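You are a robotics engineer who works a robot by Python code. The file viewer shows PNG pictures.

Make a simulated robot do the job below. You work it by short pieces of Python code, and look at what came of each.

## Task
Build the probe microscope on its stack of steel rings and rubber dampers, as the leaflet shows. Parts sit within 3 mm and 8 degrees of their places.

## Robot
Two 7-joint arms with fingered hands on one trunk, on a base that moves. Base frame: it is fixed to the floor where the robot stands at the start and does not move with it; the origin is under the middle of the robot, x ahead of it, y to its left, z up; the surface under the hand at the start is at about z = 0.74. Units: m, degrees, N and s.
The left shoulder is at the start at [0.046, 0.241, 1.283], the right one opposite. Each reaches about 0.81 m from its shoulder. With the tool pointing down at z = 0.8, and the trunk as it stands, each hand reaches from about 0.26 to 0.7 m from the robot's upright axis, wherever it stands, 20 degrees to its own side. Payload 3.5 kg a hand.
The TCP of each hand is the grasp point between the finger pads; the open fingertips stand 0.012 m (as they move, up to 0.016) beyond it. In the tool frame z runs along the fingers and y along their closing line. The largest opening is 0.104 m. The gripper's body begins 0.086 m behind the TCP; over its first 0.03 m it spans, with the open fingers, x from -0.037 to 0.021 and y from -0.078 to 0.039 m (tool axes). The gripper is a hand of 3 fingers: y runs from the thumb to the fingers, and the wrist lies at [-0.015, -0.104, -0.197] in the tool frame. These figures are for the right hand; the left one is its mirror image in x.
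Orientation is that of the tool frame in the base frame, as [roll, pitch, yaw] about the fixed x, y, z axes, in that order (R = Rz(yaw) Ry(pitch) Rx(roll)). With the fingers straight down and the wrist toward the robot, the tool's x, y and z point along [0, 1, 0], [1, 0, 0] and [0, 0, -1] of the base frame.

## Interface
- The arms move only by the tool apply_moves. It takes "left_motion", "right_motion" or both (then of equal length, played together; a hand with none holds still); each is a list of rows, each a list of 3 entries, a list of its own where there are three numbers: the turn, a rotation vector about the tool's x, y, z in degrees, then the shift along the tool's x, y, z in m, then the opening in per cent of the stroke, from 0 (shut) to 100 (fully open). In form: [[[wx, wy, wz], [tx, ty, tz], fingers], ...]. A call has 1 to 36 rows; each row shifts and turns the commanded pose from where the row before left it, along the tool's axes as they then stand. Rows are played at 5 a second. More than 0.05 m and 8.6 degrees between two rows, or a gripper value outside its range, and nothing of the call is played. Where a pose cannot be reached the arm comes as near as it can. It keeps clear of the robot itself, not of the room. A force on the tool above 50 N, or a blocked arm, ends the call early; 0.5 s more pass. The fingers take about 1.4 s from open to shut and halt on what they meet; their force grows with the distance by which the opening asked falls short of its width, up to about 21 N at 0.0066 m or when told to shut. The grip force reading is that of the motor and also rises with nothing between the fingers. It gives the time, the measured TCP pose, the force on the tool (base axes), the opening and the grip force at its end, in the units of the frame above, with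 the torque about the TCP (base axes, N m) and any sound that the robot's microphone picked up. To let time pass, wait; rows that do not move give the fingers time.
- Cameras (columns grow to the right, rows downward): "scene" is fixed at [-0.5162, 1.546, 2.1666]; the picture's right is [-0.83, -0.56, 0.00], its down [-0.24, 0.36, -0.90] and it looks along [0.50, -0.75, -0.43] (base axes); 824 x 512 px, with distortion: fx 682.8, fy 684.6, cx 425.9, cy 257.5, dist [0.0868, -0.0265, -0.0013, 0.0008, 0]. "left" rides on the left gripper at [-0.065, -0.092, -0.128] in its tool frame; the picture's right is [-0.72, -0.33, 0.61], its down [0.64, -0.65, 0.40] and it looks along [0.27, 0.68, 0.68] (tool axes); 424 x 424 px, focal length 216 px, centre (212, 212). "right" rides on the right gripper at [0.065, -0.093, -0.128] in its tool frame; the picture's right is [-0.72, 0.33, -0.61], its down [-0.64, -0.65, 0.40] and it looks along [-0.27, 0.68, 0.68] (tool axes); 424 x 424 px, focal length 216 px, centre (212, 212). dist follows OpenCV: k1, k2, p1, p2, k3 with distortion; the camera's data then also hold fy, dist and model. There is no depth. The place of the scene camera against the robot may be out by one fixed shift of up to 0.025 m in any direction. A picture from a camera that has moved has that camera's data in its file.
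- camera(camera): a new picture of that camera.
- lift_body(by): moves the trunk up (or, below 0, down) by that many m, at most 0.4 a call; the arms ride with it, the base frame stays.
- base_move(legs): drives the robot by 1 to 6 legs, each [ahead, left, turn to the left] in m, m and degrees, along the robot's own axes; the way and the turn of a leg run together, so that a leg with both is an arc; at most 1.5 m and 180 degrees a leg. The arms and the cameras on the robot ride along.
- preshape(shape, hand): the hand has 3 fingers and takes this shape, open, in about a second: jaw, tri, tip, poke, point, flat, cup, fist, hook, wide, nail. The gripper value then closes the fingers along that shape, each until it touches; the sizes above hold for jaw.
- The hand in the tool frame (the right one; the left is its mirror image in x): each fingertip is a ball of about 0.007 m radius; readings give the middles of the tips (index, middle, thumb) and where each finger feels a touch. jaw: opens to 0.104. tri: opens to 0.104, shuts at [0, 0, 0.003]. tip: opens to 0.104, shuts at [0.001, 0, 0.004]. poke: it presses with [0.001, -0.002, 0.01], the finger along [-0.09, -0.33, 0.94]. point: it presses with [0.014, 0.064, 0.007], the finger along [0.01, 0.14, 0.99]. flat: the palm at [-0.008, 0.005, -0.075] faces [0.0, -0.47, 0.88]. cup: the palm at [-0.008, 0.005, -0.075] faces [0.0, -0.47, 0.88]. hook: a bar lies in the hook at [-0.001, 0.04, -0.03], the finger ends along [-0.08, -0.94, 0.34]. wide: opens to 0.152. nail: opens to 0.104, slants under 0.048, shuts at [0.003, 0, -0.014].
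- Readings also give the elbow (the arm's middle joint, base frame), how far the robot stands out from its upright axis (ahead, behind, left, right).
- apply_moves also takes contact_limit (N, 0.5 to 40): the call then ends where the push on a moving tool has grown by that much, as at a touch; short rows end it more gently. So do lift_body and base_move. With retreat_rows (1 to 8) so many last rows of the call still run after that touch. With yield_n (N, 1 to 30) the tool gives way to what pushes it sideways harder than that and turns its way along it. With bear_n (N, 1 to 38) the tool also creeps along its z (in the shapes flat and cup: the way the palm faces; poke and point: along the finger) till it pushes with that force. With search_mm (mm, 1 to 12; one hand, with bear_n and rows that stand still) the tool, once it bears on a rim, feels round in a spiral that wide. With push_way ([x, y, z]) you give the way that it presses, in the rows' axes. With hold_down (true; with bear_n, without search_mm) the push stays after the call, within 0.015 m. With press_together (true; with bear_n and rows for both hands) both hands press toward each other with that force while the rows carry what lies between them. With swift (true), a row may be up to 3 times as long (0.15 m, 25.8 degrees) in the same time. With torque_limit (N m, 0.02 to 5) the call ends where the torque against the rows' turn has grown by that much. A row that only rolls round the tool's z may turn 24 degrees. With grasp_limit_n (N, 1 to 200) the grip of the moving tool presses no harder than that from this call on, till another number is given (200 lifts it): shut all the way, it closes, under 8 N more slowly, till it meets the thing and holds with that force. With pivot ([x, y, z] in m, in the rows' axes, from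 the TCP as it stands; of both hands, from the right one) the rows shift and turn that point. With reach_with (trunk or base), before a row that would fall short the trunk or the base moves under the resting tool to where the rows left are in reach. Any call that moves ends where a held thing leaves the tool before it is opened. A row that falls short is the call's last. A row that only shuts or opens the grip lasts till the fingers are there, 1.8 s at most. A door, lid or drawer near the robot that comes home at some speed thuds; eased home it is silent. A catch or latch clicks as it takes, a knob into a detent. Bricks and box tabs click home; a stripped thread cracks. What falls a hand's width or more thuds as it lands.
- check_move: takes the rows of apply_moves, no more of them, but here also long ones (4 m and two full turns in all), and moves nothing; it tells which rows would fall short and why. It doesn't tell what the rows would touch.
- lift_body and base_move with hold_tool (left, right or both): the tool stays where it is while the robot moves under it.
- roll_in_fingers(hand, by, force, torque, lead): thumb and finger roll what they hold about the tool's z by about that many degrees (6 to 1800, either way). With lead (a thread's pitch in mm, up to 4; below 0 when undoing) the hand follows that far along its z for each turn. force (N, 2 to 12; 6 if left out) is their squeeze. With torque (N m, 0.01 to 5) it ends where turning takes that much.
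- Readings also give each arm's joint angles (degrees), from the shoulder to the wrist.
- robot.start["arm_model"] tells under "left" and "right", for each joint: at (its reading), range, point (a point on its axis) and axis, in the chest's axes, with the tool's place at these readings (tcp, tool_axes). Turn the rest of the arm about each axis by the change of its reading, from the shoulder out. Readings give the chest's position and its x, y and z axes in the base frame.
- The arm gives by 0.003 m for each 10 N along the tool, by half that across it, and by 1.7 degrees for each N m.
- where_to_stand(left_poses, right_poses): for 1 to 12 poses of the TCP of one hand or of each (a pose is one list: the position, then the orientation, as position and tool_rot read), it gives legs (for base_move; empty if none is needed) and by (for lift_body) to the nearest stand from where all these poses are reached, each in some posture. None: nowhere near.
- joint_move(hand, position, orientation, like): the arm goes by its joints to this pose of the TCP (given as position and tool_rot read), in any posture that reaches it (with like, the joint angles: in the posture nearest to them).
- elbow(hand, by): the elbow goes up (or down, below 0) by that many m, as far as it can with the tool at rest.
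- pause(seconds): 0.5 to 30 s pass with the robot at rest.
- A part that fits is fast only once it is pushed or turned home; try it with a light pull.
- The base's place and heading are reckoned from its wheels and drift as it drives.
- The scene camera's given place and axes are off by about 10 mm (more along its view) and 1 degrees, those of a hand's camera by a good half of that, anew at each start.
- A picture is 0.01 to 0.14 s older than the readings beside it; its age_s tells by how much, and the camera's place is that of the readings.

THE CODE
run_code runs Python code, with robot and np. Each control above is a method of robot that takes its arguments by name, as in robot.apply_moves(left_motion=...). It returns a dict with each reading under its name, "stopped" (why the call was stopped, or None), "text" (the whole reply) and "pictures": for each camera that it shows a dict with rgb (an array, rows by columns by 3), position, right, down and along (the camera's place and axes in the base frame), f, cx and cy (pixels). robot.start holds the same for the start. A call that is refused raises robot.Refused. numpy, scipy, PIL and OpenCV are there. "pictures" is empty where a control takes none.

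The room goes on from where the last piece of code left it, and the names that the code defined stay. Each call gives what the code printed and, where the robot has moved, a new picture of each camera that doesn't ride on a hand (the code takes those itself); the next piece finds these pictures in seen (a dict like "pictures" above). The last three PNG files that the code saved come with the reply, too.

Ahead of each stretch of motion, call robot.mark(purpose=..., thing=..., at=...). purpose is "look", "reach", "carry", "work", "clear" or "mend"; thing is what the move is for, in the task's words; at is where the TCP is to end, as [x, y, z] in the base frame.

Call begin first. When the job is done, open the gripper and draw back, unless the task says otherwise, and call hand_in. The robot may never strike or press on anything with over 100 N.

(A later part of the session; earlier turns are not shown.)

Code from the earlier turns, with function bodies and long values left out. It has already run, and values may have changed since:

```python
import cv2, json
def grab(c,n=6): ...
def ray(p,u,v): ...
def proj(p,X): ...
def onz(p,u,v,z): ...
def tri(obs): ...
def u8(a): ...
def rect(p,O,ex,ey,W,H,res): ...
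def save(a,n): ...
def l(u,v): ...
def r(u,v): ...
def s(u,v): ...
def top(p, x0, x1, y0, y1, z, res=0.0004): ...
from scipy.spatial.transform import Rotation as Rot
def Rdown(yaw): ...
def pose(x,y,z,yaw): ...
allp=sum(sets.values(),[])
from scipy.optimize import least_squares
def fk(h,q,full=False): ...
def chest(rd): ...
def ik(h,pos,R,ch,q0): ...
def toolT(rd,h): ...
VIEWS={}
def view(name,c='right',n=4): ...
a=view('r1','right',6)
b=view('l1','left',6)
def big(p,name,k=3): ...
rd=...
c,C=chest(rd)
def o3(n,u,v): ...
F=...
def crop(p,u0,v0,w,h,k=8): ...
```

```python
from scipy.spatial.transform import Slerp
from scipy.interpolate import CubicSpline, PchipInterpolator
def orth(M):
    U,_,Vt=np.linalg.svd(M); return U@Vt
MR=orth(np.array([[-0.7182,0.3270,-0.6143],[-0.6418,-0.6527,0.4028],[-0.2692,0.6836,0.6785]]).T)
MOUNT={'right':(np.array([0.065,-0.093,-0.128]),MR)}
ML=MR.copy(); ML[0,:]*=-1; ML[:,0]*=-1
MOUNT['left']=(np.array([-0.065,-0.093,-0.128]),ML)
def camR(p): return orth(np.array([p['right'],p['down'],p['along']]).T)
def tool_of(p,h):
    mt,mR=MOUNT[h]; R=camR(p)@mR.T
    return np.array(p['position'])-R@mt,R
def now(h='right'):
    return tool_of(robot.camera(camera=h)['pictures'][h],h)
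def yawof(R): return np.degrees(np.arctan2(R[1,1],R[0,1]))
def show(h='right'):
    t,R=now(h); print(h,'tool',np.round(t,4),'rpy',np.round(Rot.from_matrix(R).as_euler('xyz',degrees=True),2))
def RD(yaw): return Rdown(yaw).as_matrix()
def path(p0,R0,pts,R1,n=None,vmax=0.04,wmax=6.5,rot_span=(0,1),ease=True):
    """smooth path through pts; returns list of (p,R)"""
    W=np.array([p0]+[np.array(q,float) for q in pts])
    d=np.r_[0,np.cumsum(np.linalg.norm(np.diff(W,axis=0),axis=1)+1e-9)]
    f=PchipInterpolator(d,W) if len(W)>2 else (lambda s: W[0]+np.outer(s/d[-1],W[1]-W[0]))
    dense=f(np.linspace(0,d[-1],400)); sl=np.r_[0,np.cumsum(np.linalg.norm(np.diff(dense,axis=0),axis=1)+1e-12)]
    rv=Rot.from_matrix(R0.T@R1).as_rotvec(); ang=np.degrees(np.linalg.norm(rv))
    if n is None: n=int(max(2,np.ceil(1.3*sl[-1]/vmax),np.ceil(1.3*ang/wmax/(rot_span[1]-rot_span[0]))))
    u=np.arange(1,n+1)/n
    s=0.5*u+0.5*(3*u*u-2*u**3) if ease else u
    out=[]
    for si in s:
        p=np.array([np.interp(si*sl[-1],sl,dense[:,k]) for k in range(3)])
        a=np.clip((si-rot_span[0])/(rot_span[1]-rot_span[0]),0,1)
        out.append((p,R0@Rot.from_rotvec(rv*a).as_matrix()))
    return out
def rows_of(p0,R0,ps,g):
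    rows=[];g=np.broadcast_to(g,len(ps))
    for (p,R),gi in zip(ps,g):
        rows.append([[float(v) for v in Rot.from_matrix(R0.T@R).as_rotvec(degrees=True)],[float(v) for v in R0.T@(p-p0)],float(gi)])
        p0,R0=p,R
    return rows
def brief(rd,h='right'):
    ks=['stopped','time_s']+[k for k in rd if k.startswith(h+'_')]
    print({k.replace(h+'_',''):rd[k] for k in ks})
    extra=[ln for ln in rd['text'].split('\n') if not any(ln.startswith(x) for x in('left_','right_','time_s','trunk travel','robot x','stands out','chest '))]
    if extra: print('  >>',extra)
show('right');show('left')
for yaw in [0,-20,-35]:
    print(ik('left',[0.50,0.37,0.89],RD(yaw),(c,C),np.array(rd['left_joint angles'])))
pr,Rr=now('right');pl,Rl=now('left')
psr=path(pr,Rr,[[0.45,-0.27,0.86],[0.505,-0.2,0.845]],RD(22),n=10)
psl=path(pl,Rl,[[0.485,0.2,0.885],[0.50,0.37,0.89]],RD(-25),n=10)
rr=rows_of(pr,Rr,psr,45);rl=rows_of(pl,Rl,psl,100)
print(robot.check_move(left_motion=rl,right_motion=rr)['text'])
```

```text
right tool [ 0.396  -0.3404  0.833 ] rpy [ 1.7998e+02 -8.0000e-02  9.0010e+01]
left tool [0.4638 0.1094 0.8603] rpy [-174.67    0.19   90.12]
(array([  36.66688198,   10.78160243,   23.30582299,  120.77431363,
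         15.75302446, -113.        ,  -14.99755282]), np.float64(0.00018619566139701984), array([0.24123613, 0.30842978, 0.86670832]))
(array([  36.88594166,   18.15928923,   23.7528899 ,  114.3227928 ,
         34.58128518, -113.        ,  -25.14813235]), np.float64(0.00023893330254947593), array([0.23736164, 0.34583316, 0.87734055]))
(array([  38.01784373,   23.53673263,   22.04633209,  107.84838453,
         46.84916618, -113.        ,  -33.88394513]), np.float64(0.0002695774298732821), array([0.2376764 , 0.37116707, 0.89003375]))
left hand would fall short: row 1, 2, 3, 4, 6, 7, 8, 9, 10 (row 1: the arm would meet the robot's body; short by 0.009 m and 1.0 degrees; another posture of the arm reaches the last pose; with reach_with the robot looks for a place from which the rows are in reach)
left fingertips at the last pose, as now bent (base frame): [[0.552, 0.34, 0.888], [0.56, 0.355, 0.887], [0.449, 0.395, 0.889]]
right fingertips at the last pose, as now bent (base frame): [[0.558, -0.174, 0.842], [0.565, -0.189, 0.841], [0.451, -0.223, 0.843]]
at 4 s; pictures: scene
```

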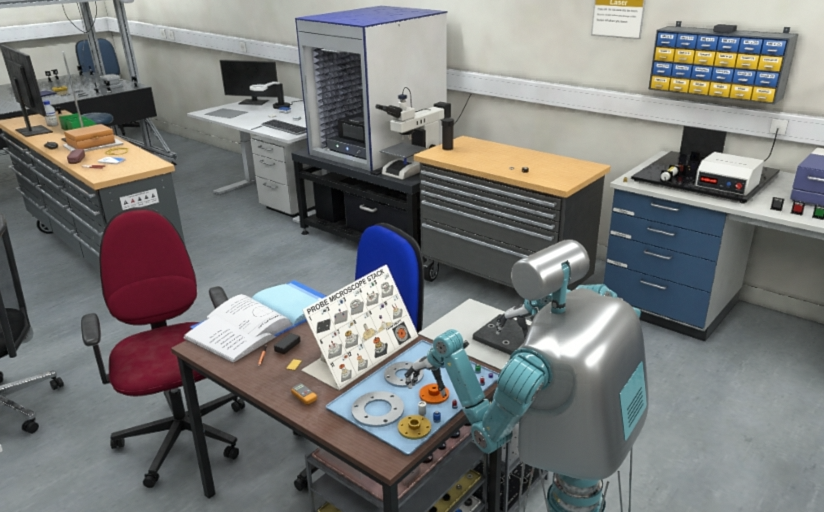

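```python
def RT(yaw,tilt): return Rot.from_euler('xyz',[180+tilt,0,90+yaw],degrees=True).as_matrix()
for yaw,tilt,pts in [(-20,15,[[0.49,0.2,0.875],[0.51,0.37,0.88]]),(-10,10,[[0.49,0.2,0.87],[0.51,0.37,0.87]]),(-25,12,[[0.50,0.18,0.87],[0.52,0.37,0.87]])]:
    psl=path(pl,Rl,pts,RT(yaw,tilt),n=10)
    rl=rows_of(pl,Rl,psl,100)
    print(robot.check_move(left_motion=rl,right_motion=rr)['text'])
```

```text
left hand would fall short: row 1, 2, 3, 4, 5, 6, 7, 8, 9, 10 (row 1: the arm would meet the robot's body; short by 0.014 m and 1.0 degrees; another posture of the arm reaches the last pose; with reach_with the robot looks for a place from which the rows are in reach)
left fingertips at the last pose, as now bent (base frame): [[0.562, 0.345, 0.863], [0.569, 0.361, 0.862], [0.458, 0.39, 0.895]]
right fingertips at the last pose, as now bent (base frame): [[0.558, -0.174, 0.842], [0.565, -0.189, 0.841], [0.451, -0.223, 0.843]]
left hand would fall short: row 1, 2, 3, 4, 5, 6, 7, 8, 9, 10 (row 1: the arm would meet the robot's body; short by 0.005 m and 0.0 degrees; another posture of the arm reaches the last pose; with reach_with the robot looks for a place from which the rows are in reach)
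left fingertips at the last pose, as now bent (base frame): [[0.567, 0.354, 0.858], [0.571, 0.371, 0.857], [0.455, 0.38, 0.88]]
right fingertips at the last pose, as now bent (base frame): [[0.558, -0.174, 0.842], [0.565, -0.189, 0.841], [0.451, -0.223, 0.843]]
every row is in reach
left fingertips at the last pose, as now bent (base frame): [[0.571, 0.341, 0.856], [0.579, 0.356, 0.855], [0.47, 0.395, 0.882]]
right fingertips at the last pose, as now bent (base frame): [[0.558, -0.174, 0.842], [0.565, -0.189, 0.841], [0.451, -0.223, 0.843]]
at 4 s; pictures: scene
```

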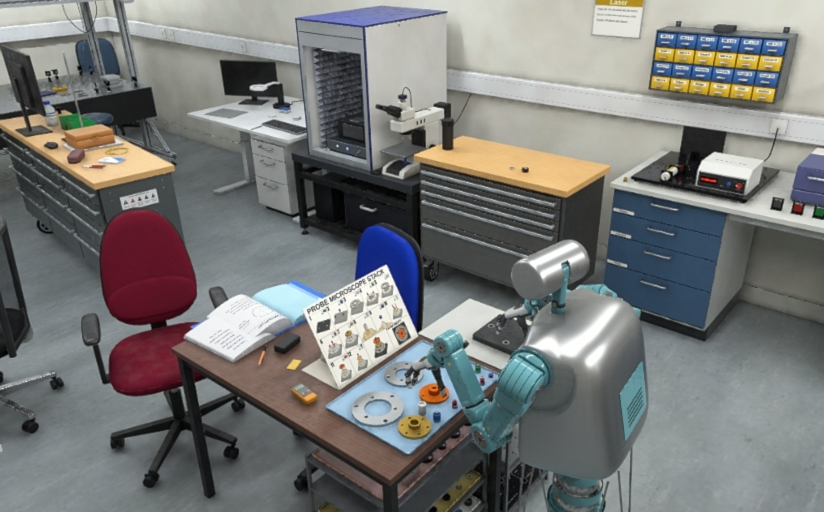

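```python
robot.mark(purpose='reach',thing='blue rubber damper',at=[0.505,-0.2,0.845])
rd=robot.preshape(shape='tri',hand='right'); brief(rd)
rd=robot.apply_moves(left_motion=rl,right_motion=rr); brief(rd); brief(rd,'left')
a=view('r2','right',6);b=view('l2','left',6);show('right');show('left')
big(a,'right.png');big(b,'left.png')
```

```text
{'stopped': None, 'time_s': 4.4, 'position': [0.3971, -0.3424, 0.8334], 'tool_rot': [-180.0, -0.1, 90.0], 'force': [-0.5, -0.3, 0.2], 'moment': [0.05, 0.01, -0.04], 'opening': 0.102, 'finger_force': 0.0, 'shape': 'tri', 'fingertips': [[0.0083, 0.0577, 0.0033], [-0.0092, 0.0595, 0.0042], [-0.0003, -0.0584, 0.0018]], 'joint angles': [-7.7, 52.2, 14.3, 140.9, 39.8, -79.9, 31.7], 'elbow': [0.0564, -0.4835, 0.9423]}
{'stopped': None, 'time_s': 6.0, 'position': [0.4514, -0.2713, 0.86], 'tool_rot': [-179.9, 0.4, 100.9], 'force': [-0.4, -0.3, 0.1], 'moment': [0.03, 0.03, 0.01], 'opening': 0.0451, 'finger_force': 0.2, 'shape': 'tri', 'fingertips': [[0.0088, 0.0279, 0.0032], [-0.01, 0.0288, 0.0032], [-0.0003, -0.0285, 0.0027]], 'joint angles': [24.3, 50.5, -11.7, 135.2, 42.5, -88.1, 30.7], 'elbow': [0.1628, -0.4687, 0.9345]}
  >> ["left hand out of reach, approached as far as the arm can: row 5 (row 5: the arm would meet the robot's body; short by 0.032 m and 3.0 degrees)", "left joints allow a turn about the tool's z of: [0.0, 0.0]", "right joints allow a turn about the tool's z of: [40.0, -220.0]"]
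{'stopped': None, 'time_s': 6.0, 'position': [0.5076, 0.2027, 0.8703], 'tool_rot': [-172.2, -0.6, 80.3], 'force': [0.9, 0.1, 0.6], 'moment': [0.0, 0.0, 0.0], 'opening': 0.1037, 'finger_force': 0.1, 'shape': 'jaw', 'fingertips': [[-0.0056, 0.0579, 0.0025], [0.0108, 0.0596, 0.0041], [0.0005, -0.0585, 0.0025]], 'joint angles': [40.3, -19.2, 11.1, 119.3, -16.2, -115.2, -27.4], 'elbow': [0.2571, 0.1469, 0.8833]}
  >> ["left hand out of reach, approached as far as the arm can: row 5 (row 5: the arm would meet the robot's body; short by 0.032 m and 3.0 degrees)", "left joints allow a turn about the tool's z of: [0.0, 0.0]", "right joints allow a turn about the tool's z of: [40.0, -220.0]"]
right tool [ 0.4494 -0.2705  0.8604] rpy [-179.78    0.28  100.89]
left tool [0.5061 0.2052 0.8703] rpy [-172.19   -0.58   80.28]
at 6 s; pictures: scene, right.png, left.png
```

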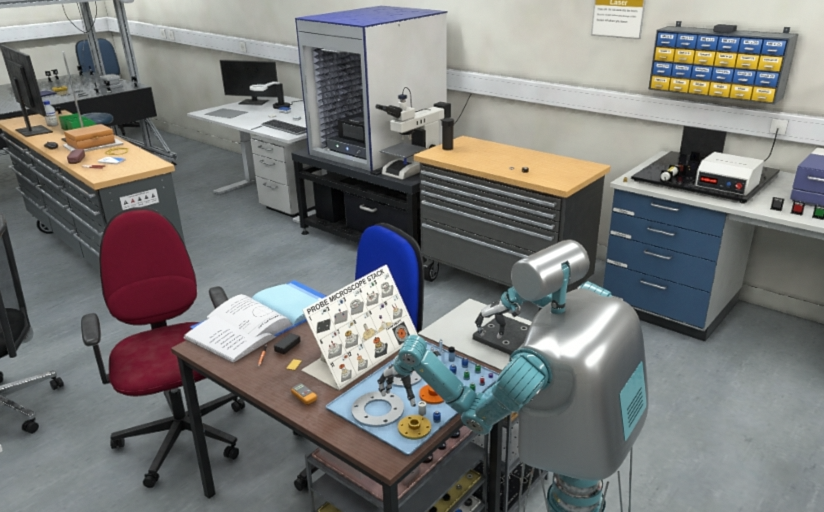

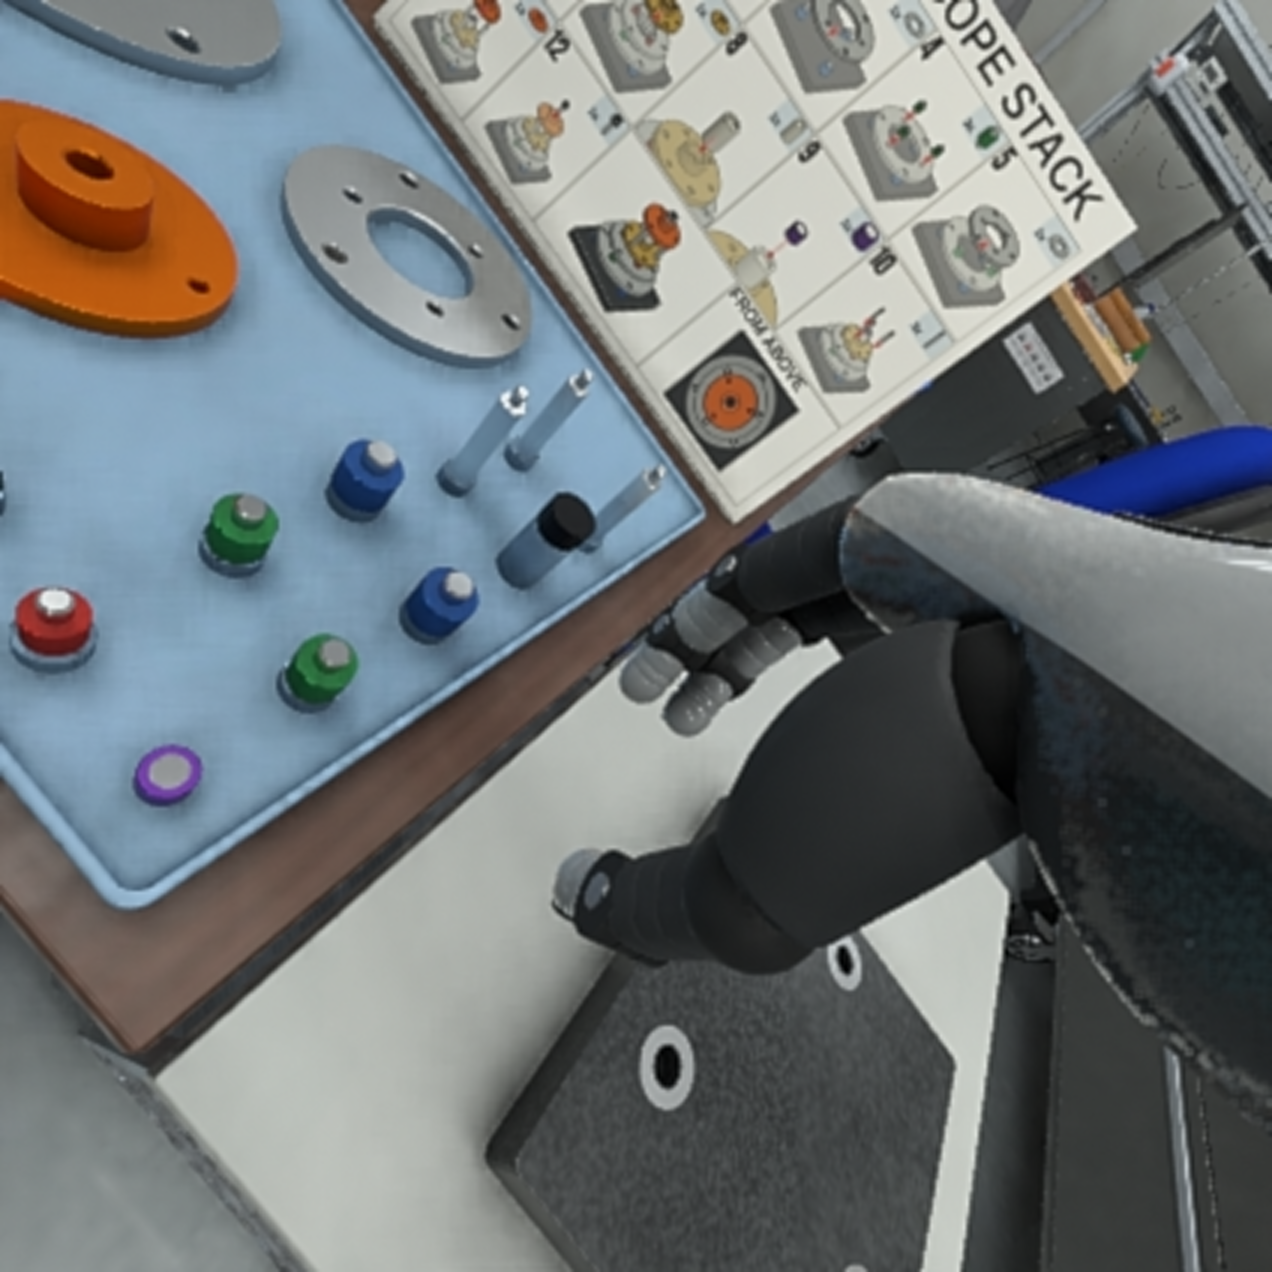

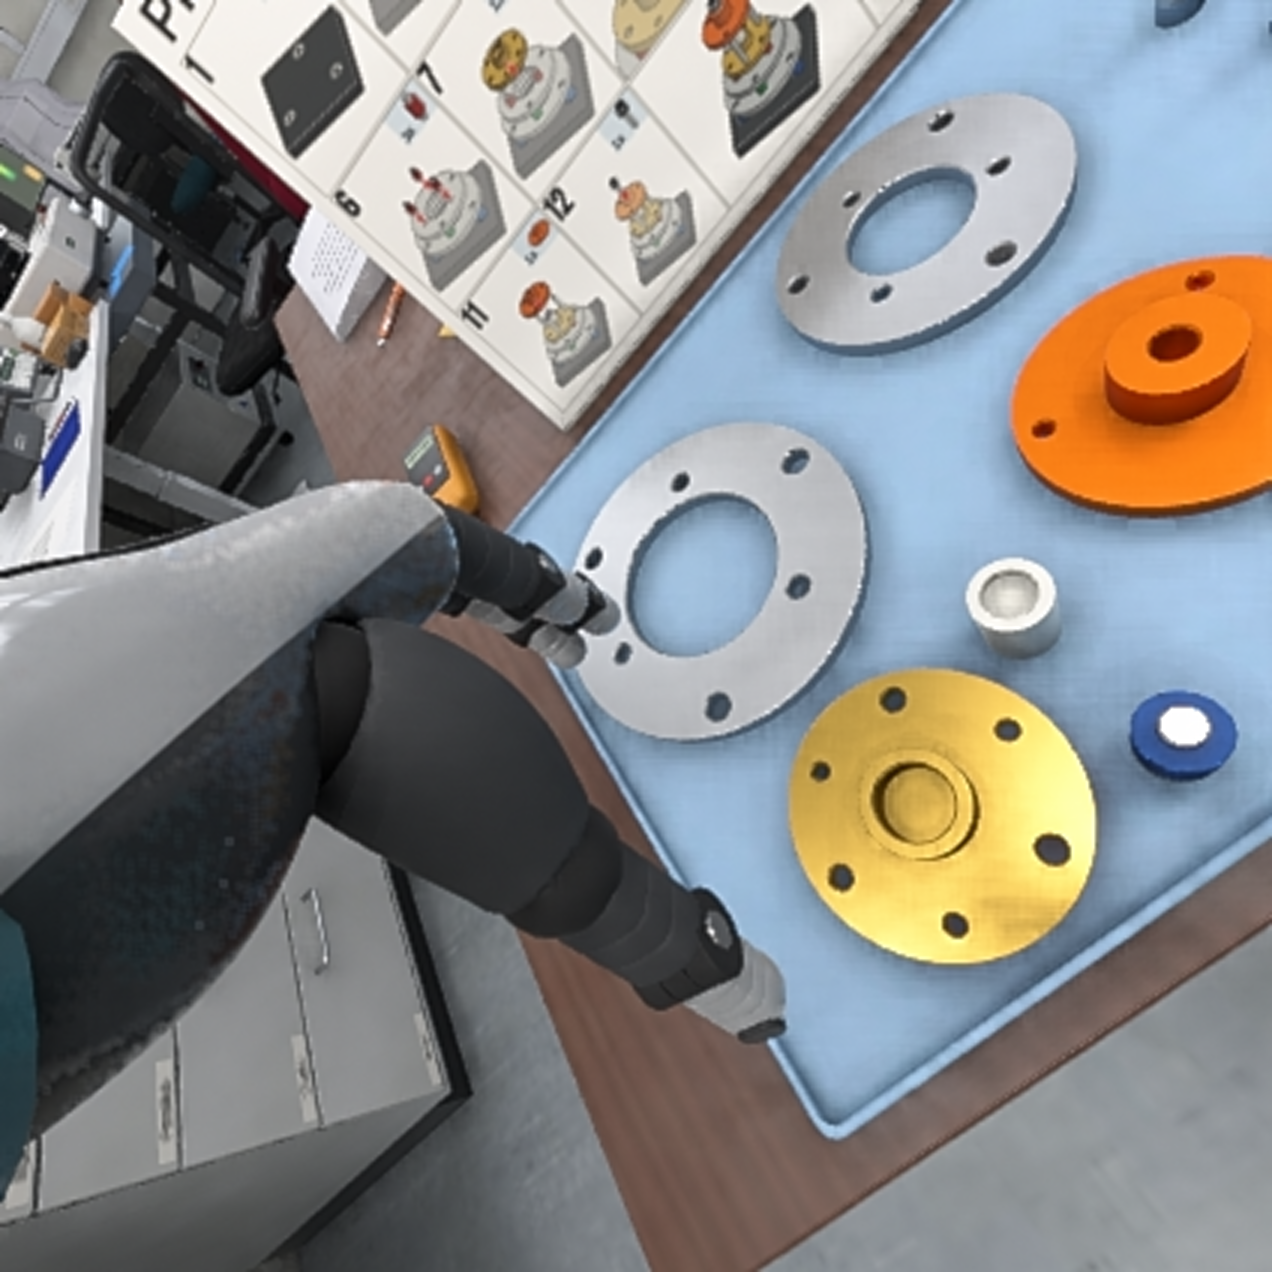

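```python
c,C=chest(rd)
q0=np.array(rd['left_joint angles'])
for pos,yaw in [([0.47,0.40,0.88],-25),([0.45,0.42,0.88],-15)]:
    q,e,el=ik('left',pos,RD(yaw),(c,C),np.array([5,55,10,120,50,-80,10.]))
    print(np.round(q),e,el)
    for s_ in np.linspace(0,1,6):
        p,Rt,pts=fk('left',q0+(q-q0)*s_,True); print('  ',np.round(C@p+c,3),np.round(C@Rt[:,2],2),np.round(C@pts[3]+c,2))
```

```text
[ 14.  57.  14. 114.  70. -80.  -9.] 0.00010980258375616654 [0.12922602 0.49686751 0.96310352]
   [0.508 0.204 0.871] [-0.13  0.03 -0.99] [0.26 0.15 0.88]
   [0.521 0.266 0.846] [-0.05  0.08 -1.  ] [0.24 0.23 0.85]
   [0.52  0.32  0.835] [ 0.02  0.11 -0.99] [0.21 0.31 0.85]
   [0.509 0.362 0.838] [ 0.05  0.1  -0.99] [0.18 0.38 0.87]
   [0.49  0.389 0.854] [ 0.04  0.06 -1.  ] [0.15 0.45 0.91]
   [0.47 0.4  0.88] [-0. -0. -1.] [0.13 0.5  0.96]
[  5.  56.  23. 119.  65. -81.  -1.] 9.09805353872369e-05 [0.10269012 0.49518243 0.95677981]
   [0.508 0.204 0.871] [-0.13  0.03 -0.99] [0.26 0.15 0.88]
   [0.51  0.276 0.836] [-0.08  0.06 -1.  ] [0.23 0.22 0.85]
   [0.5   0.34  0.821] [-0.03  0.08 -1.  ] [0.2  0.3  0.84]
   [0.483 0.389 0.827] [ 0.01  0.08 -1.  ] [0.16 0.38 0.86]
   [0.466 0.416 0.849] [ 0.02  0.05 -1.  ] [0.12 0.44 0.9 ]
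   [0.45 0.42 0.88] [-0. -0. -1.] [0.1  0.5  0.96]
at 6 s; pictures: none, as the robot has not moved
```

```python
robot.mark(purpose='clear',thing='left hand out of the way of the parts',at=[0.47,0.40,0.89])
rd=robot.joint_move(hand='left',position=[0.47,0.40,0.89],orientation=[180,0,65],like=[14,57,14,114,70,-80,-9]); brief(rd,'left')
G={'right':45,'left':100}
def go(pts,yaw=None,g=None,h='right',R1=None,n=None,vmax=0.04,rot_span=(0,1),hold=0,ease=True,check=False,quiet=False,**kw):
    p0,R0=now(h)
    if R1 is None: R1=RD(yaw if yaw is not None else yawof(R0))
    ps=path(p0,R0,pts,R1,n=n,vmax=vmax,rot_span=rot_span,ease=ease)
    ps+= [ps[-1]]*hold
    gg=G[h] if g is None else g
    if callable(gg): gg=[gg(i,len(ps)) for i in range(len(ps))]
    rows=rows_of(p0,R0,ps,gg)
    if check:
        t=robot.check_move(**{h+'_motion':rows})['text']; print(t); return t
    rd=robot.apply_moves(**{h+'_motion':rows},**kw)
    G[h]=rows[-1][2]
    if not quiet: brief(rd,h)
    p,R=now(h); print('  at',np.round(p,4),'err mm',np.round((p-np.array(pts[-1]))*1000,1),'rot err',np.round(Rot.from_matrix(R@R1.T).as_rotvec(degrees=True),2))
    return rd
robot.mark(purpose='reach',thing='blue rubber damper',at=[0.505,-0.2,0.83])
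rd=go([[0.49,-0.22,0.852],[0.505,-0.2,0.83]],yaw=24,vmax=0.03)
a=view('r3','right',6);b=view('l3','left',6)
big(a,'right.png');big(b,'left.png')
```

```text
{'stopped': None, 'time_s': 9.0, 'position': [0.469, 0.4011, 0.89], 'tool_rot': [-179.9, 0.2, 65.2], 'force': [0.8, 1.2, 0.1], 'moment': [-0.01, -0.03, 0.03], 'opening': 0.1037, 'finger_force': 0.1, 'shape': 'jaw', 'fingertips': [[-0.0056, 0.0579, 0.0025], [0.0108, 0.0596, 0.0041], [0.0005, -0.0585, 0.0025]], 'joint angles': [15.8, 58.7, 12.9, 114.0, 71.3, -80.4, -8.2], 'elbow': [0.1294, 0.5019, 0.9712]}
{'stopped': None, 'time_s': 10.4, 'position': [0.5043, -0.1986, 0.83], 'tool_rot': [-179.7, -0.3, 114.3], 'force': [-0.5, 0.0, -1.4], 'moment': [-0.03, -0.02, -0.02], 'opening': 0.0466, 'finger_force': 0.1, 'shape': 'tri', 'fingertips': [[0.0094, 0.0298, 0.0035], [-0.0088, 0.0302, 0.0046], [0.0001, -0.0311, 0.0034]], 'joint angles': [37.1, 38.7, -26.9, 120.4, 40.2, -82.9, 18.1], 'elbow': [0.2186, -0.4185, 0.9118]}
  >> ["right joints allow a turn about the tool's z of: [50.0, -200.0]"]
  at [ 0.5037 -0.1989  0.8298] err mm [-1.3  1.1 -0.2] rot err [0.11 0.3  0.3 ]
at 10 s; pictures: scene, right.png, left.png
```

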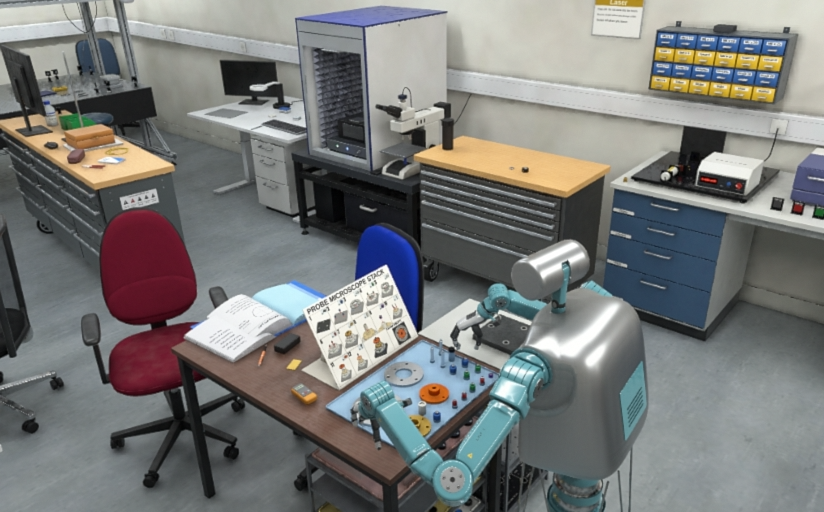

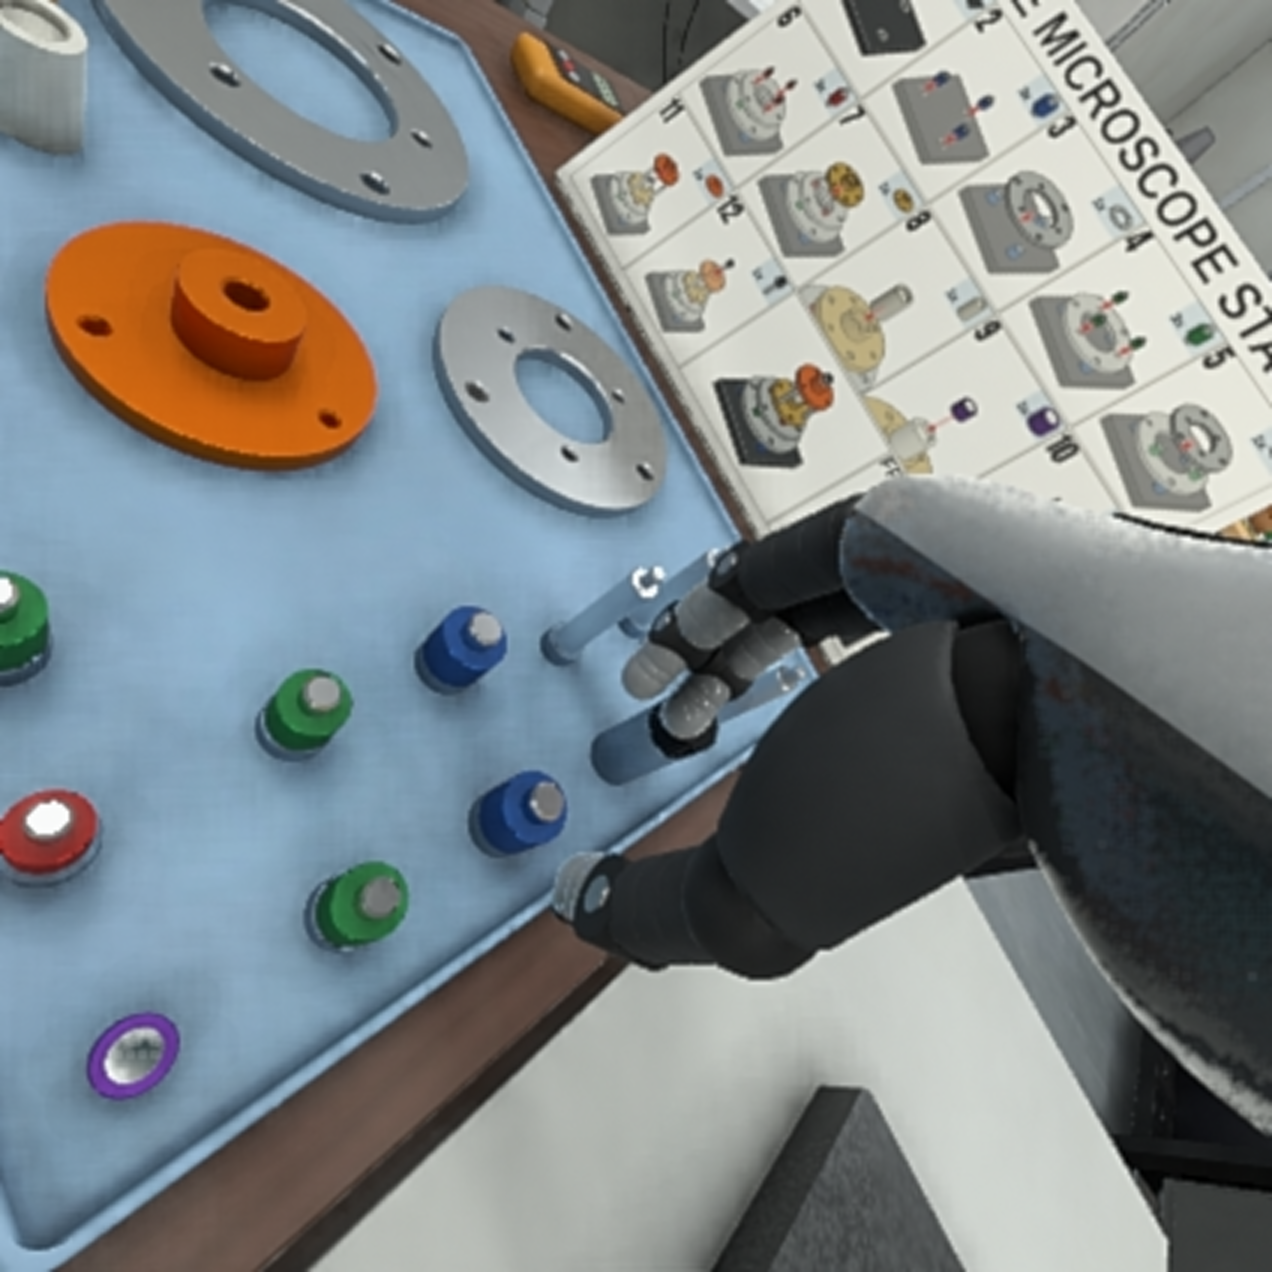

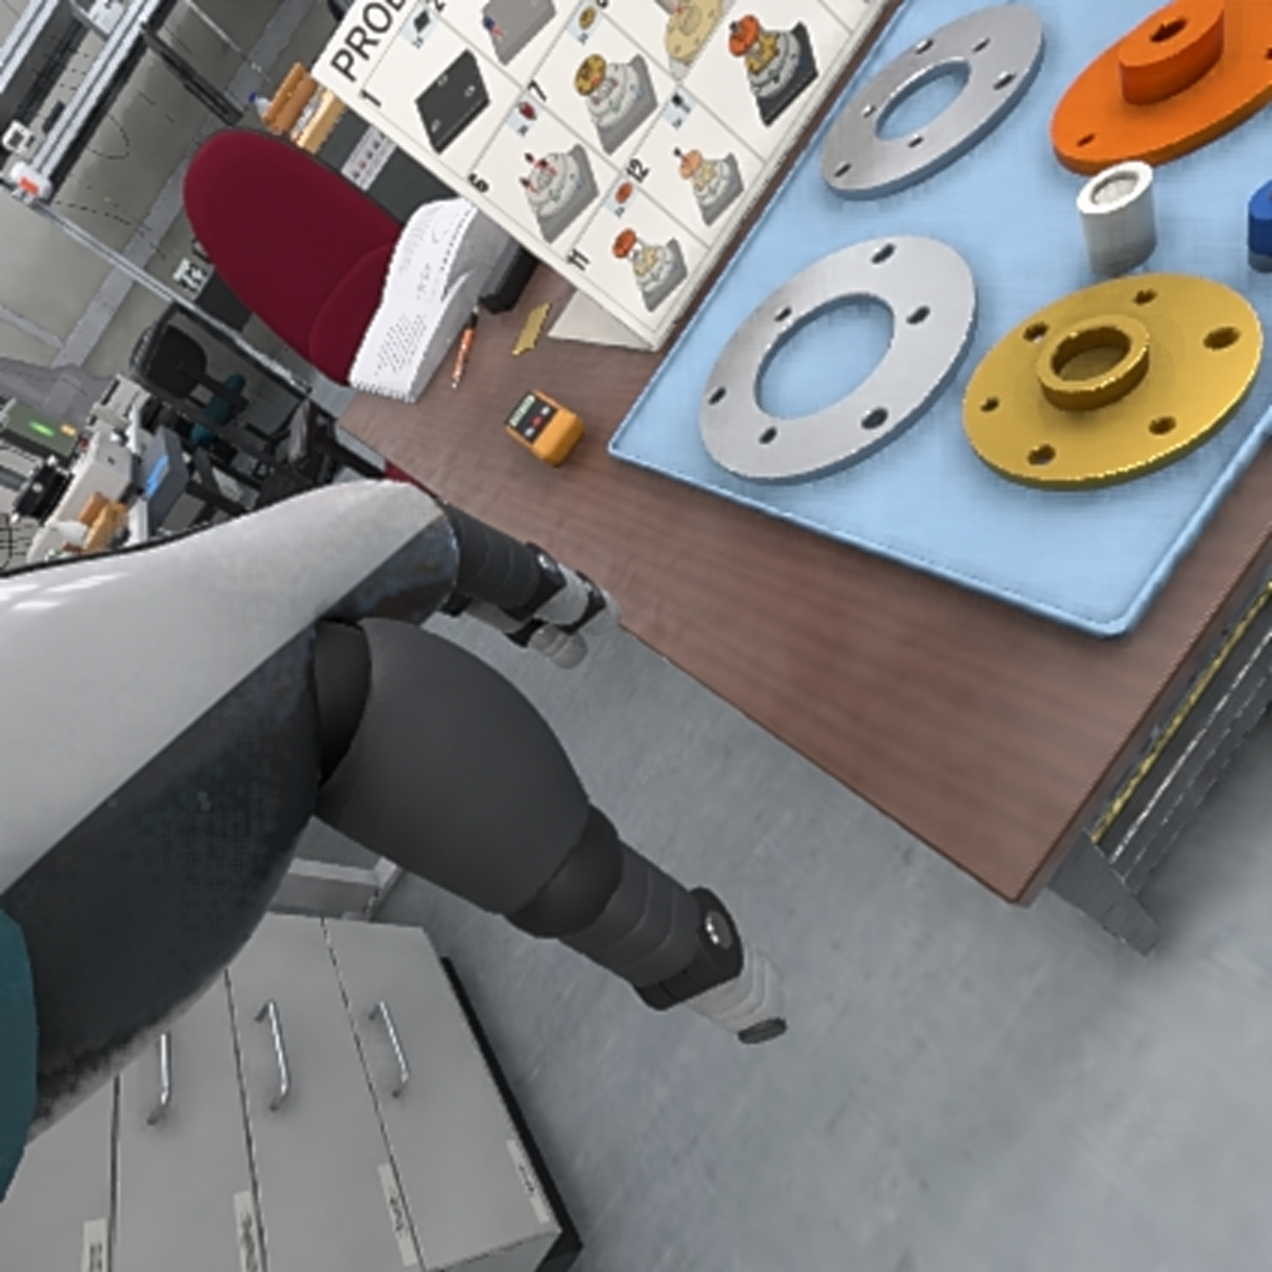

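```python
PK={
'so175':{'r0':(133,294),'r2':(335,253),'r3':(477,391),'l0':(980,584),'l1':(866,382),'l2':(1001,254),'l3':(1004,79)},
'so54':{'r0':(193,207),'r2':(409,179),'r3':(564,321),'l0':(856,550),'l1':(711,367),'l2':(797,284),'l3':(842,170)},
'so-63':{'r0':(305,324),'r1':(384,108),'r2':(511,321),'r3':(645,470),'l0':(970,467),'l1':(862,229),'l2':(940,120),'l3':(924,46)},
'si115':{'r0':(141,234),'r2':(352,194),'r3':(506,334),'l0':(906,581),'l1':(770,395),'l2':(881,293),'l3':(916,141)},
'si-5':{'r0':(265,263),'r1':(334,30),'r2':(476,250),'r3':(618,396),'l0':(903,501),'l1':(772,291),'l2':(851,199),'l3':(869,109)},
'si-125':{'r0':(233,324),'r1':(296,85),'r2':(435,308),'r3':(570,453),'l0':(994,518),'l1':(889,291),'l2':(998,165),'l3':(982,44)},
'holeA':{'r0':(472,854),'r1':(649,782),'r2':(667,1067)},
'holeB':{'r0':(625,783),'r2':(845,960)},
'purple':{'r0':(75,704),'r1':(91,510),'r2':(170,771),'r3':(134,1055)},
'green1':{'r0':(177,612),'r1':(246,392),'r2':(334,653),'r3':(380,897)},
'green2':{'r0':(96,519),'r1':(122,244),'r2':(250,508),'r3':(322,692)},
'blue1':{'r0':(270,551),'r1':(371,342),'r2':(459,583),'r3':(546,800)},
'blue2':{'r0':(192,463),'r1':(260,206),'r2':(381,454),'r3':(485,628),'l0':(1249,518)},
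'red3':{'r2':(56,601),'r3':(48,819)},
'orc':{'r2':(89,163),'r3':(246,295),'l0':(1040,696),'l1':(940,520),'l2':(1176,343),'l3':(1167,30)},
'or-65':{'r0':(19,346),'r2':(198,286),'r3':(329,419),'l0':(1078,651),'l1':(1001,455),'l2':(1200,280)},
'or175':{'r3':(95,326),'l0':(1095,764),'l1':(1020,619)},
'or55':{'l0':(974,713),'l1':(850,564),'l2':(1043,428),'l3':(1086,139)},
'bo-92':{'r2':(183,38),'r3':(374,181),'l0':(830,679),'l1':(667,540),'l2':(795,461),'l3':(884,253)},
'bo27':{'r3':(390,53),'l0':(692,700),'l2':(594,558),'l3':(717,395)},
'bo147':{'l0':(752,827),'l2':(718,706),'l3':(874,418)},
'bi-32':{'r3':(422,137),'l0':(757,666),'l1':(581,536),'l2':(681,482),'l3':(783,314)},
'bi-152':{'r3':(224,72),'l0':(814,764),'l1':(639,658),'l2':(798,586),'l3':(918,315)},
'bi88':{'l0':(700,772),'l2':(623,653),'l3':(768,435)},
'brL-33':{'l0':(853,854),'l1':(679,780),'l2':(893,699),'l3':(1036,331)},
'brL87':{'l0':(802,950),'l2':(841,877),'l3':(1042,455)},
'brL-153':{'l0':(915,965),'l2':(1052,849),'l3':(1220,338)},
'brS-93':{'l0':(908,891),'l1':(749,831),'l2':(1008,729),'l3':(1144,297)},
'brS27':{'l0':(804,885),'l2':(820,771),'l3':(990,404)},
'brS147':{'l0':(855,994),'l2':(955,924),'l3':(1162,426)},
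'blue3':{'l0':(980,918),'l1':(834,869),'l2':(1184,725)},
'tube':{'l0':(917,819),'l1':(756,720),'l2':(1011,595),'l3':(1116,188)},
'red1':{'l0':(1150,851),'l1':(1105,741)},
'post2':{'r0':(297,400),'r1':(402,137),'r2':(521,392),'r3':(656,574),'l1':(1174,25)},
'post1':{'r0':(358,374),'r1':(471,134),'r2':(586,374)},
'post3':{'r0':(431,441),'r1':(564,235),'r2':(659,470)},
'probe':{'r0':(356,488),'r1':(478,280),'r2':(571,517)},
}
CAL={'right':np.zeros(6),'left':np.zeros(6)}
def cal(p,cv=None):
    h=p['cam']
    if h=='scene': return p
    cv=CAL[h] if cv is None else cv
    t,R=tool_of(p,h); mt,mR=MOUNT[h]
    Rc=R@Rot.from_rotvec(cv[3:]).as_matrix()@mR
    q=dict(p); q['position']=t+R@(mt+cv[:3]); q['right'],q['down'],q['along']=Rc.T
    q['cx']=211.5;q['cy']=211.5
    return q
names=list(PK)
X0=np.array([tri([o3(n,*uv) for n,uv in PK[k].items()])[0] for k in names])
def res(x):
    cv={'right':x[:6],'left':x[6:12]}; X=x[12:].reshape(-1,3)
    V={n:cal(VIEWS[n],cv[VIEWS[n]['cam']]) for n in ['r0','r1','r2','r3','l0','l1','l2','l3']}
    out=[]
    for k,Xi in zip(names,X):
        for n,uv in PK[k].items():
            out.append((proj(V[n],Xi)-((np.array(uv)+.5)/3-.5))/0.3)
    pr=np.tile(np.r_[[0.004]*3,[0.008]*3],2)
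    return np.r_[np.concatenate(out),x[:12]/pr]
sol=least_squares(res,np.r_[np.zeros(12),X0.ravel()],loss='soft_l1',x_scale=0.001)
x=sol.x; print('rms px',np.sqrt(np.mean(sol.fun[:-12]**2))*0.3)
cov=np.linalg.inv(sol.jac.T@sol.jac); sd=np.sqrt(np.diag(cov))
for i,h in enumerate(['right','left']):
    CAL[h]=x[6*i:6*i+6]; print(h,np.round(CAL[h][:3]*1000,2),np.round(np.degrees(CAL[h][3:]),2),'sd',np.round(sd[6*i:6*i+3]*1000,2),np.round(np.degrees(sd[6*i+3:6*i+6]),2))
PT=dict(zip(names,x[12:].reshape(-1,3)))
for k in names: print(k,np.round(PT[k],4))
```

```text
rms px 0.4668349681643274
right [0.07 5.94 9.15] [-0.01  0.02 -0.45] sd [0.9  0.75 2.79] [0.09 0.06 0.11]
left [-4.63  2.53 -1.48] [1.16 0.71 0.12] sd [1.03 1.24 2.2 ] [0.11 0.05 0.08]
so175 [ 0.6092 -0.0288  0.7465]
so54 [0.7    0.0132 0.7458]
so-63 [ 0.6905 -0.0855  0.7459]
si115 [0.6489 0.0036 0.7464]
si-5 [ 0.7076 -0.0379  0.7458]
si-125 [ 0.643  -0.0676  0.7462]
holeA [ 0.4495 -0.3847  0.7575]
holeB [ 0.551  -0.4556  0.7586]
purple [ 0.4059 -0.1912  0.749 ]
green1 [ 0.458  -0.1918  0.7692]
green2 [ 0.4718 -0.1365  0.768 ]
blue1 [ 0.5147 -0.1967  0.7702]
blue2 [ 0.5279 -0.1378  0.7704]
red3 [ 0.4108 -0.1392  0.7674]
orc [ 5.163e-01 -1.000e-04  7.672e-01]
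or-65 [ 0.533  -0.0364  0.7464]
or175 [0.4759 0.0026 0.7473]
or55 [0.5391 0.0325 0.7473]
bo-92 [0.6227 0.0915 0.7476]
bo27 [0.6921 0.1966 0.7457]
bo147 [0.5651 0.203  0.7508]
bi-32 [0.675  0.1324 0.7463]
bi-152 [0.5761 0.1375 0.7472]
bi88 [0.6281 0.2206 0.7501]
brL-33 [0.5093 0.1495 0.7498]
brL87 [0.4776 0.2132 0.7515]
brL-153 [0.4389 0.1545 0.7513]
brS-93 [0.473  0.1326 0.7496]
brS27 [0.5106 0.1904 0.7514]
brS147 [0.4421 0.1947 0.7514]
blue3 [0.4373 0.1034 0.7698]
tube [0.4962 0.0982 0.7747]
red1 [0.4195 0.0178 0.7979]
post2 [ 0.5774 -0.151   0.806 ]
post1 [ 0.6342 -0.1524  0.7989]
post3 [ 0.6314 -0.21    0.8002]
probe [ 0.5757 -0.2019  0.7842]
at 10 s; pictures: none, as the robot has not moved
```

```python
VN=['r0','r1','r2','r3','l0','l1','l2','l3']
i=0;byv={n:[] for n in VN}
for k in names:
    for n in PK[k]:
        byv[n].append((k,np.round(sol.fun[i:i+2]*0.3,1))); i+=2
for n in VN: print(n,[(k,tuple(map(float,e))) for k,e in byv[n] if np.abs(e).max()>0.55], np.round(np.mean([e for k,e in byv[n]],0),2))
def BA(intr=False,perview=None):
    def res(x):
        cv={'right':x[:6],'left':x[6:12]}; I=x[12:20].reshape(2,4); D=x[20:68].reshape(8,6); X=x[68:].reshape(-1,3)
        V={}
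        for j,n in enumerate(VN):
            h=VIEWS[n]['cam']; q=cal(VIEWS[n],cv[h]+D[j]); ii=I[0 if h=='right' else 1]
            q['f']=q['f']*(1+ii[0]); q['dist']=[ii[1],0,0,0,0]; q['cx']+=ii[2]*200;q['cy']+=ii[3]*200
            V[n]=q
        out=[]
        for k,Xi in zip(names,X):
            for n,uv in PK[k].items():
                out.append((proj(V[n],Xi)-((np.array(uv)+.5)/3-.5))/0.3)
        pr=np.tile(np.r_[[0.004]*3,[0.008]*3],2)
        return np.r_[np.concatenate(out),x[:12]/pr,I.ravel()/(0.02 if intr else 1e-6),(D/(np.array(perview) if perview else 1e-6)).ravel()]
    s_=least_squares(res,np.r_[CAL['right'],CAL['left'],np.zeros(56),np.array([PT[k] for k in names]).ravel()],loss='soft_l1',x_scale=0.001,max_nfev=25)
    x=s_.x;print('rms',np.sqrt(np.mean(s_.fun[:-68]**2))*0.3)
    for i,h in enumerate(['right','left']): print(h,np.round(x[6*i:6*i+3]*1000,2),np.round(np.degrees(x[6*i+3:6*i+6]),2),np.round(x[12+4*i:16+4*i],4))
    if perview:
        D=x[20:68].reshape(8,6);print(np.round(np.c_[D[:,:3]*1000,np.degrees(D[:,3:])],2))
    print({k:float(np.round(X[2],4)) for k,X in zip(names,x[68:].reshape(-1,3))})
    return x
x1=BA(intr=True)
x2=BA(perview=[0.001]*3+[0.003]*3)
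```

```text
r0 [('purple', (-0.0, -0.6))] [-0.01 -0.06]
r1 [('si-5', (-0.8, -0.2)), ('post2', (0.4, -2.1))] [-0.01 -0.23]
r2 [('si115', (-0.0, 0.6)), ('si-5', (-0.2, 0.9)), ('purple', (0.6, 0.1)), ('green2', (0.6, 0.0)), ('orc', (0.4, 0.6)), ('post1', (-0.5, 0.6))] [0.06 0.29]
r3 [('orc', (0.1, -0.9)), ('bo-92', (-0.0, -0.8))] [-0.02 -0.14]
l0 [('brL-153', (-0.8, -0.5)), ('brS147', (-0.2, -0.8)), ('red1', (0.7, 0.1))] [ 0.09 -0.1 ]
l1 [('so175', (-0.9, 0.5)), ('so54', (-1.0, -0.1)), ('so-63', (-1.7, 0.6)), ('si115', (-1.2, 0.1)), ('si-5', (-0.8, -0.0)), ('si-125', (-1.1, 0.2)), ('orc', (-1.7, 0.7)), ('or-65', (-1.8, 0.8)), ('or175', (-0.8, -0.0)), ('or55', (-1.3, 0.2)), ('bo-92', (-1.0, 0.3)), ('bi-32', (-0.7, -0.1)), ('brL-33', (-1.6, 0.2)), ('brS-93', (-2.0, -0.3)), ('tube', (-1.6, 0.3)), ('post2', (0.1, 0.6))] [-1.05  0.19]
l2 [('so175', (0.6, -1.0)), ('so54', (0.1, -0.6)), ('so-63', (0.7, -1.0)), ('si115', (0.4, -0.7)), ('si-5', (0.2, -1.2)), ('si-125', (0.5, -1.1)), ('or-65', (0.6, -0.1)), ('or55', (1.1, -0.4)), ('bo-92', (0.7, -0.6)), ('bi-152', (0.7, -0.3)), ('brL-33', (0.7, -0.2))] [ 0.38 -0.34]
l3 [('so54', (-0.6, 0.1)), ('si-5', (-0.7, 0.6)), ('si-125', (-1.0, 0.2)), ('orc', (0.6, 0.1)), ('bo27', (-0.3, 1.1)), ('bi-32', (-0.1, 0.6)), ('bi-152', (-0.0, 0.8))] [-0.12  0.25]
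rms 0.38557145571761575
right [-1.48  4.57  0.14] [-0.02  0.18 -0.37] [ 0.0141 -0.0012  0.0066 -0.    ]
left [ -4.56  -1.5  -12.41] [2.62 0.21 0.05] [ 0.0295 -0.0038  0.0212  0.0222]
{'so175': 0.7505, 'so54': 0.7482, 'so-63': 0.7484, 'si115': 0.7496, 'si-5': 0.7484, 'si-125': 0.7497, 'holeA': 0.7633, 'holeB': 0.7643, 'purple': 0.756, 'green1': 0.7757, 'green2': 0.7747, 'blue1': 0.776, 'blue2': 0.7776, 'red3': 0.7748, 'orc': 0.7733, 'or-65': 0.753, 'or175': 0.7538, 'or55': 0.7532, 'bo-92': 0.7522, 'bo27': 0.7502, 'bo147': 0.7562, 'bi-32': 0.7502, 'bi-152': 0.7527, 'bi88': 0.7544, 'brL-33': 0.7561, 'brL87': 0.7585, 'brL-153': 0.759, 'brS-93': 0.7566, 'brS27': 0.7578, 'brS147': 0.7592, 'blue3': 0.7806, 'tube': 0.7813, 'red1': 0.8076, 'post2': 0.8114, 'post1': 0.8049, 'post3': 0.8054, 'probe': 0.7897}
rms 0.17754037714800222
right [0.85 2.92 2.12] [-0.09 -0.25 -0.26] [0. 0. 0. 0.]
left [-3.39 -2.19 -3.77] [0.44 0.41 0.4 ] [-0. -0. -0. -0.]
[[ 0.22  0.18  0.11  0.01  0.04 -0.01]
 [-0.55 -0.56 -0.38 -0.14  0.   -0.03]
 [ 0.07  0.76  0.36  0.09 -0.1  -0.02]
 [ 0.26 -0.15  0.03  0.    0.02  0.03]
 [ 0.22 -0.35  0.29  0.15 -0.02  0.04]
 [ 0.04  0.57 -0.1  -0.12  0.13  0.01]
 [-1.15 -0.03 -0.3  -0.04 -0.1   0.08]
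 [ 0.37 -0.26 -0.06  0.07  0.04 -0.09]]
{'so175': 0.7532, 'so54': 0.7528, 'so-63': 0.7538, 'si115': 0.7532, 'si-5': 0.7536, 'si-125': 0.7536, 'holeA': 0.7656, 'holeB': 0.768, 'purple': 0.7568, 'green1': 0.7772, 'green2': 0.7758, 'blue1': 0.7785, 'blue2': 0.7777, 'red3': 0.775, 'orc': 0.7731, 'or-65': 0.7531, 'or175': 0.7529, 'or55': 0.753, 'bo-92': 0.7532, 'bo27': 0.7523, 'bo147': 0.7528, 'bi-32': 0.7529, 'bi-152': 0.7534, 'bi88': 0.7523, 'brL-33': 0.753, 'brL87': 0.7527, 'brL-153': 0.7531, 'brS-93': 0.7526, 'brS27': 0.7531, 'brS147': 0.7528, 'blue3': 0.7779, 'tube': 0.7788, 'red1': 0.7868, 'post2': 0.8118, 'post1': 0.8077, 'post3': 0.809, 'probe': 0.7933}
at 10 s; pictures: none, as the robot has not moved
```

```python
CAL['right']=x2[:6];CAL['left']=x2[6:12]
PT=dict(zip(names,x2[68:].reshape(-1,3)))
DV={n:x2[20+6*j:26+6*j] for j,n in enumerate(VN)}
for k in names: print(k,np.round(PT[k],4),end='; ')
def CV(n):
    p=VIEWS[n]; return cal(p,CAL[p['cam']]+DV.get(n,0))
def overlay(p,box,k,polys,name=None):
    u0,v0,w,h=box
    im=np.ascontiguousarray(u8(crop(p,u0,v0,w,h,k)))
    for uv,col in polys:
        q=np.int32(np.round(((np.asarray(uv)-[u0,v0]+.5)*k-.5)*16))
        if q.ndim==1: cv2.circle(im,tuple(map(int,q)),2*16,col,-1,cv2.LINE_AA,4)
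        else: cv2.polylines(im,[q],False,col,1,cv2.LINE_AA,4)
    if name: save(im,name)
    return im
def ballpoly(p,X,r):
    d=X-p['position'];d/=np.linalg.norm(d);a=np.cross(d,[0,0,1.]);a/=np.linalg.norm(a);b=np.cross(d,a)
    t=np.linspace(0,2*np.pi,60)[:,None]
    return proj(p,X+r*(a*np.cos(t)+b*np.sin(t)))
def circ(cx,cy,z,r,a0=0,a1=360,n=60):
    t=np.radians(np.linspace(a0,a1,n)); return np.c_[cx+r*np.cos(t),cy+r*np.sin(t),np.full(n,z)]
ims=[]
for n,fts in [('r2',[[0.0088,0.0285,0.0033],[-0.0094,0.0292,0.0038],[-0.0001,-0.0295,0.003]]),('r0',[[0.006,0.0585,0.003],[-0.011,0.059,0.0037],[0,-0.059,0.002]])]:
    p=cal(VIEWS[n]);t,R=tool_of(VIEWS[n],'right')
    ims.append(overlay(p,(155,185,110,180),7,[(ballpoly(p,t+R@np.array(f),0.007),(255,0,0)) for f in fts]))
save(np.hstack(ims),'right.png')
```

```text
so175 [ 0.6073 -0.0306  0.7532]; so54 [0.6982 0.0108 0.7528]; so-63 [ 0.6879 -0.0877  0.7538]; si115 [0.6471 0.0015 0.7532]; si-5 [ 0.7052 -0.04    0.7536]; si-125 [ 0.6406 -0.0695  0.7536]; holeA [ 0.4467 -0.3858  0.7656]; holeB [ 0.5472 -0.456   0.768 ]; purple [ 0.4032 -0.1923  0.7568]; green1 [ 0.4552 -0.193   0.7772]; green2 [ 0.4689 -0.138   0.7758]; blue1 [ 0.5115 -0.1981  0.7785]; blue2 [ 0.5255 -0.1392  0.7777]; red3 [ 0.4082 -0.1406  0.775 ]; orc [ 0.5143 -0.0017  0.7731]; or-65 [ 0.5309 -0.0381  0.7531]; or175 [0.4744 0.0022 0.7529]; or55 [0.5376 0.0309 0.753 ]; bo-92 [0.6217 0.0896 0.7532]; bo27 [0.691  0.1941 0.7523]; bo147 [0.5657 0.2011 0.7528]; bi-32 [0.6739 0.1303 0.7529]; bi-152 [0.5748 0.1359 0.7534]; bi88 [0.6296 0.2186 0.7523]; brL-33 [0.5087 0.1477 0.753 ]; brL87 [0.4773 0.2116 0.7527]; brL-153 [0.4378 0.1527 0.7531]; brS-93 [0.4721 0.1308 0.7526]; brS27 [0.5105 0.1885 0.7531]; brS147 [0.4412 0.1932 0.7528]; blue3 [0.4356 0.1023 0.7779];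 tube [0.4948 0.0966 0.7788]; red1 [0.4209 0.0164 0.7868]; post2 [ 0.5762 -0.1521  0.8118]; post1 [ 0.6297 -0.1545  0.8077]; post3 [ 0.6269 -0.2116  0.809 ]; probe [ 0.5714 -0.2036  0.7933];
at 10 s; pictures: right.png
```

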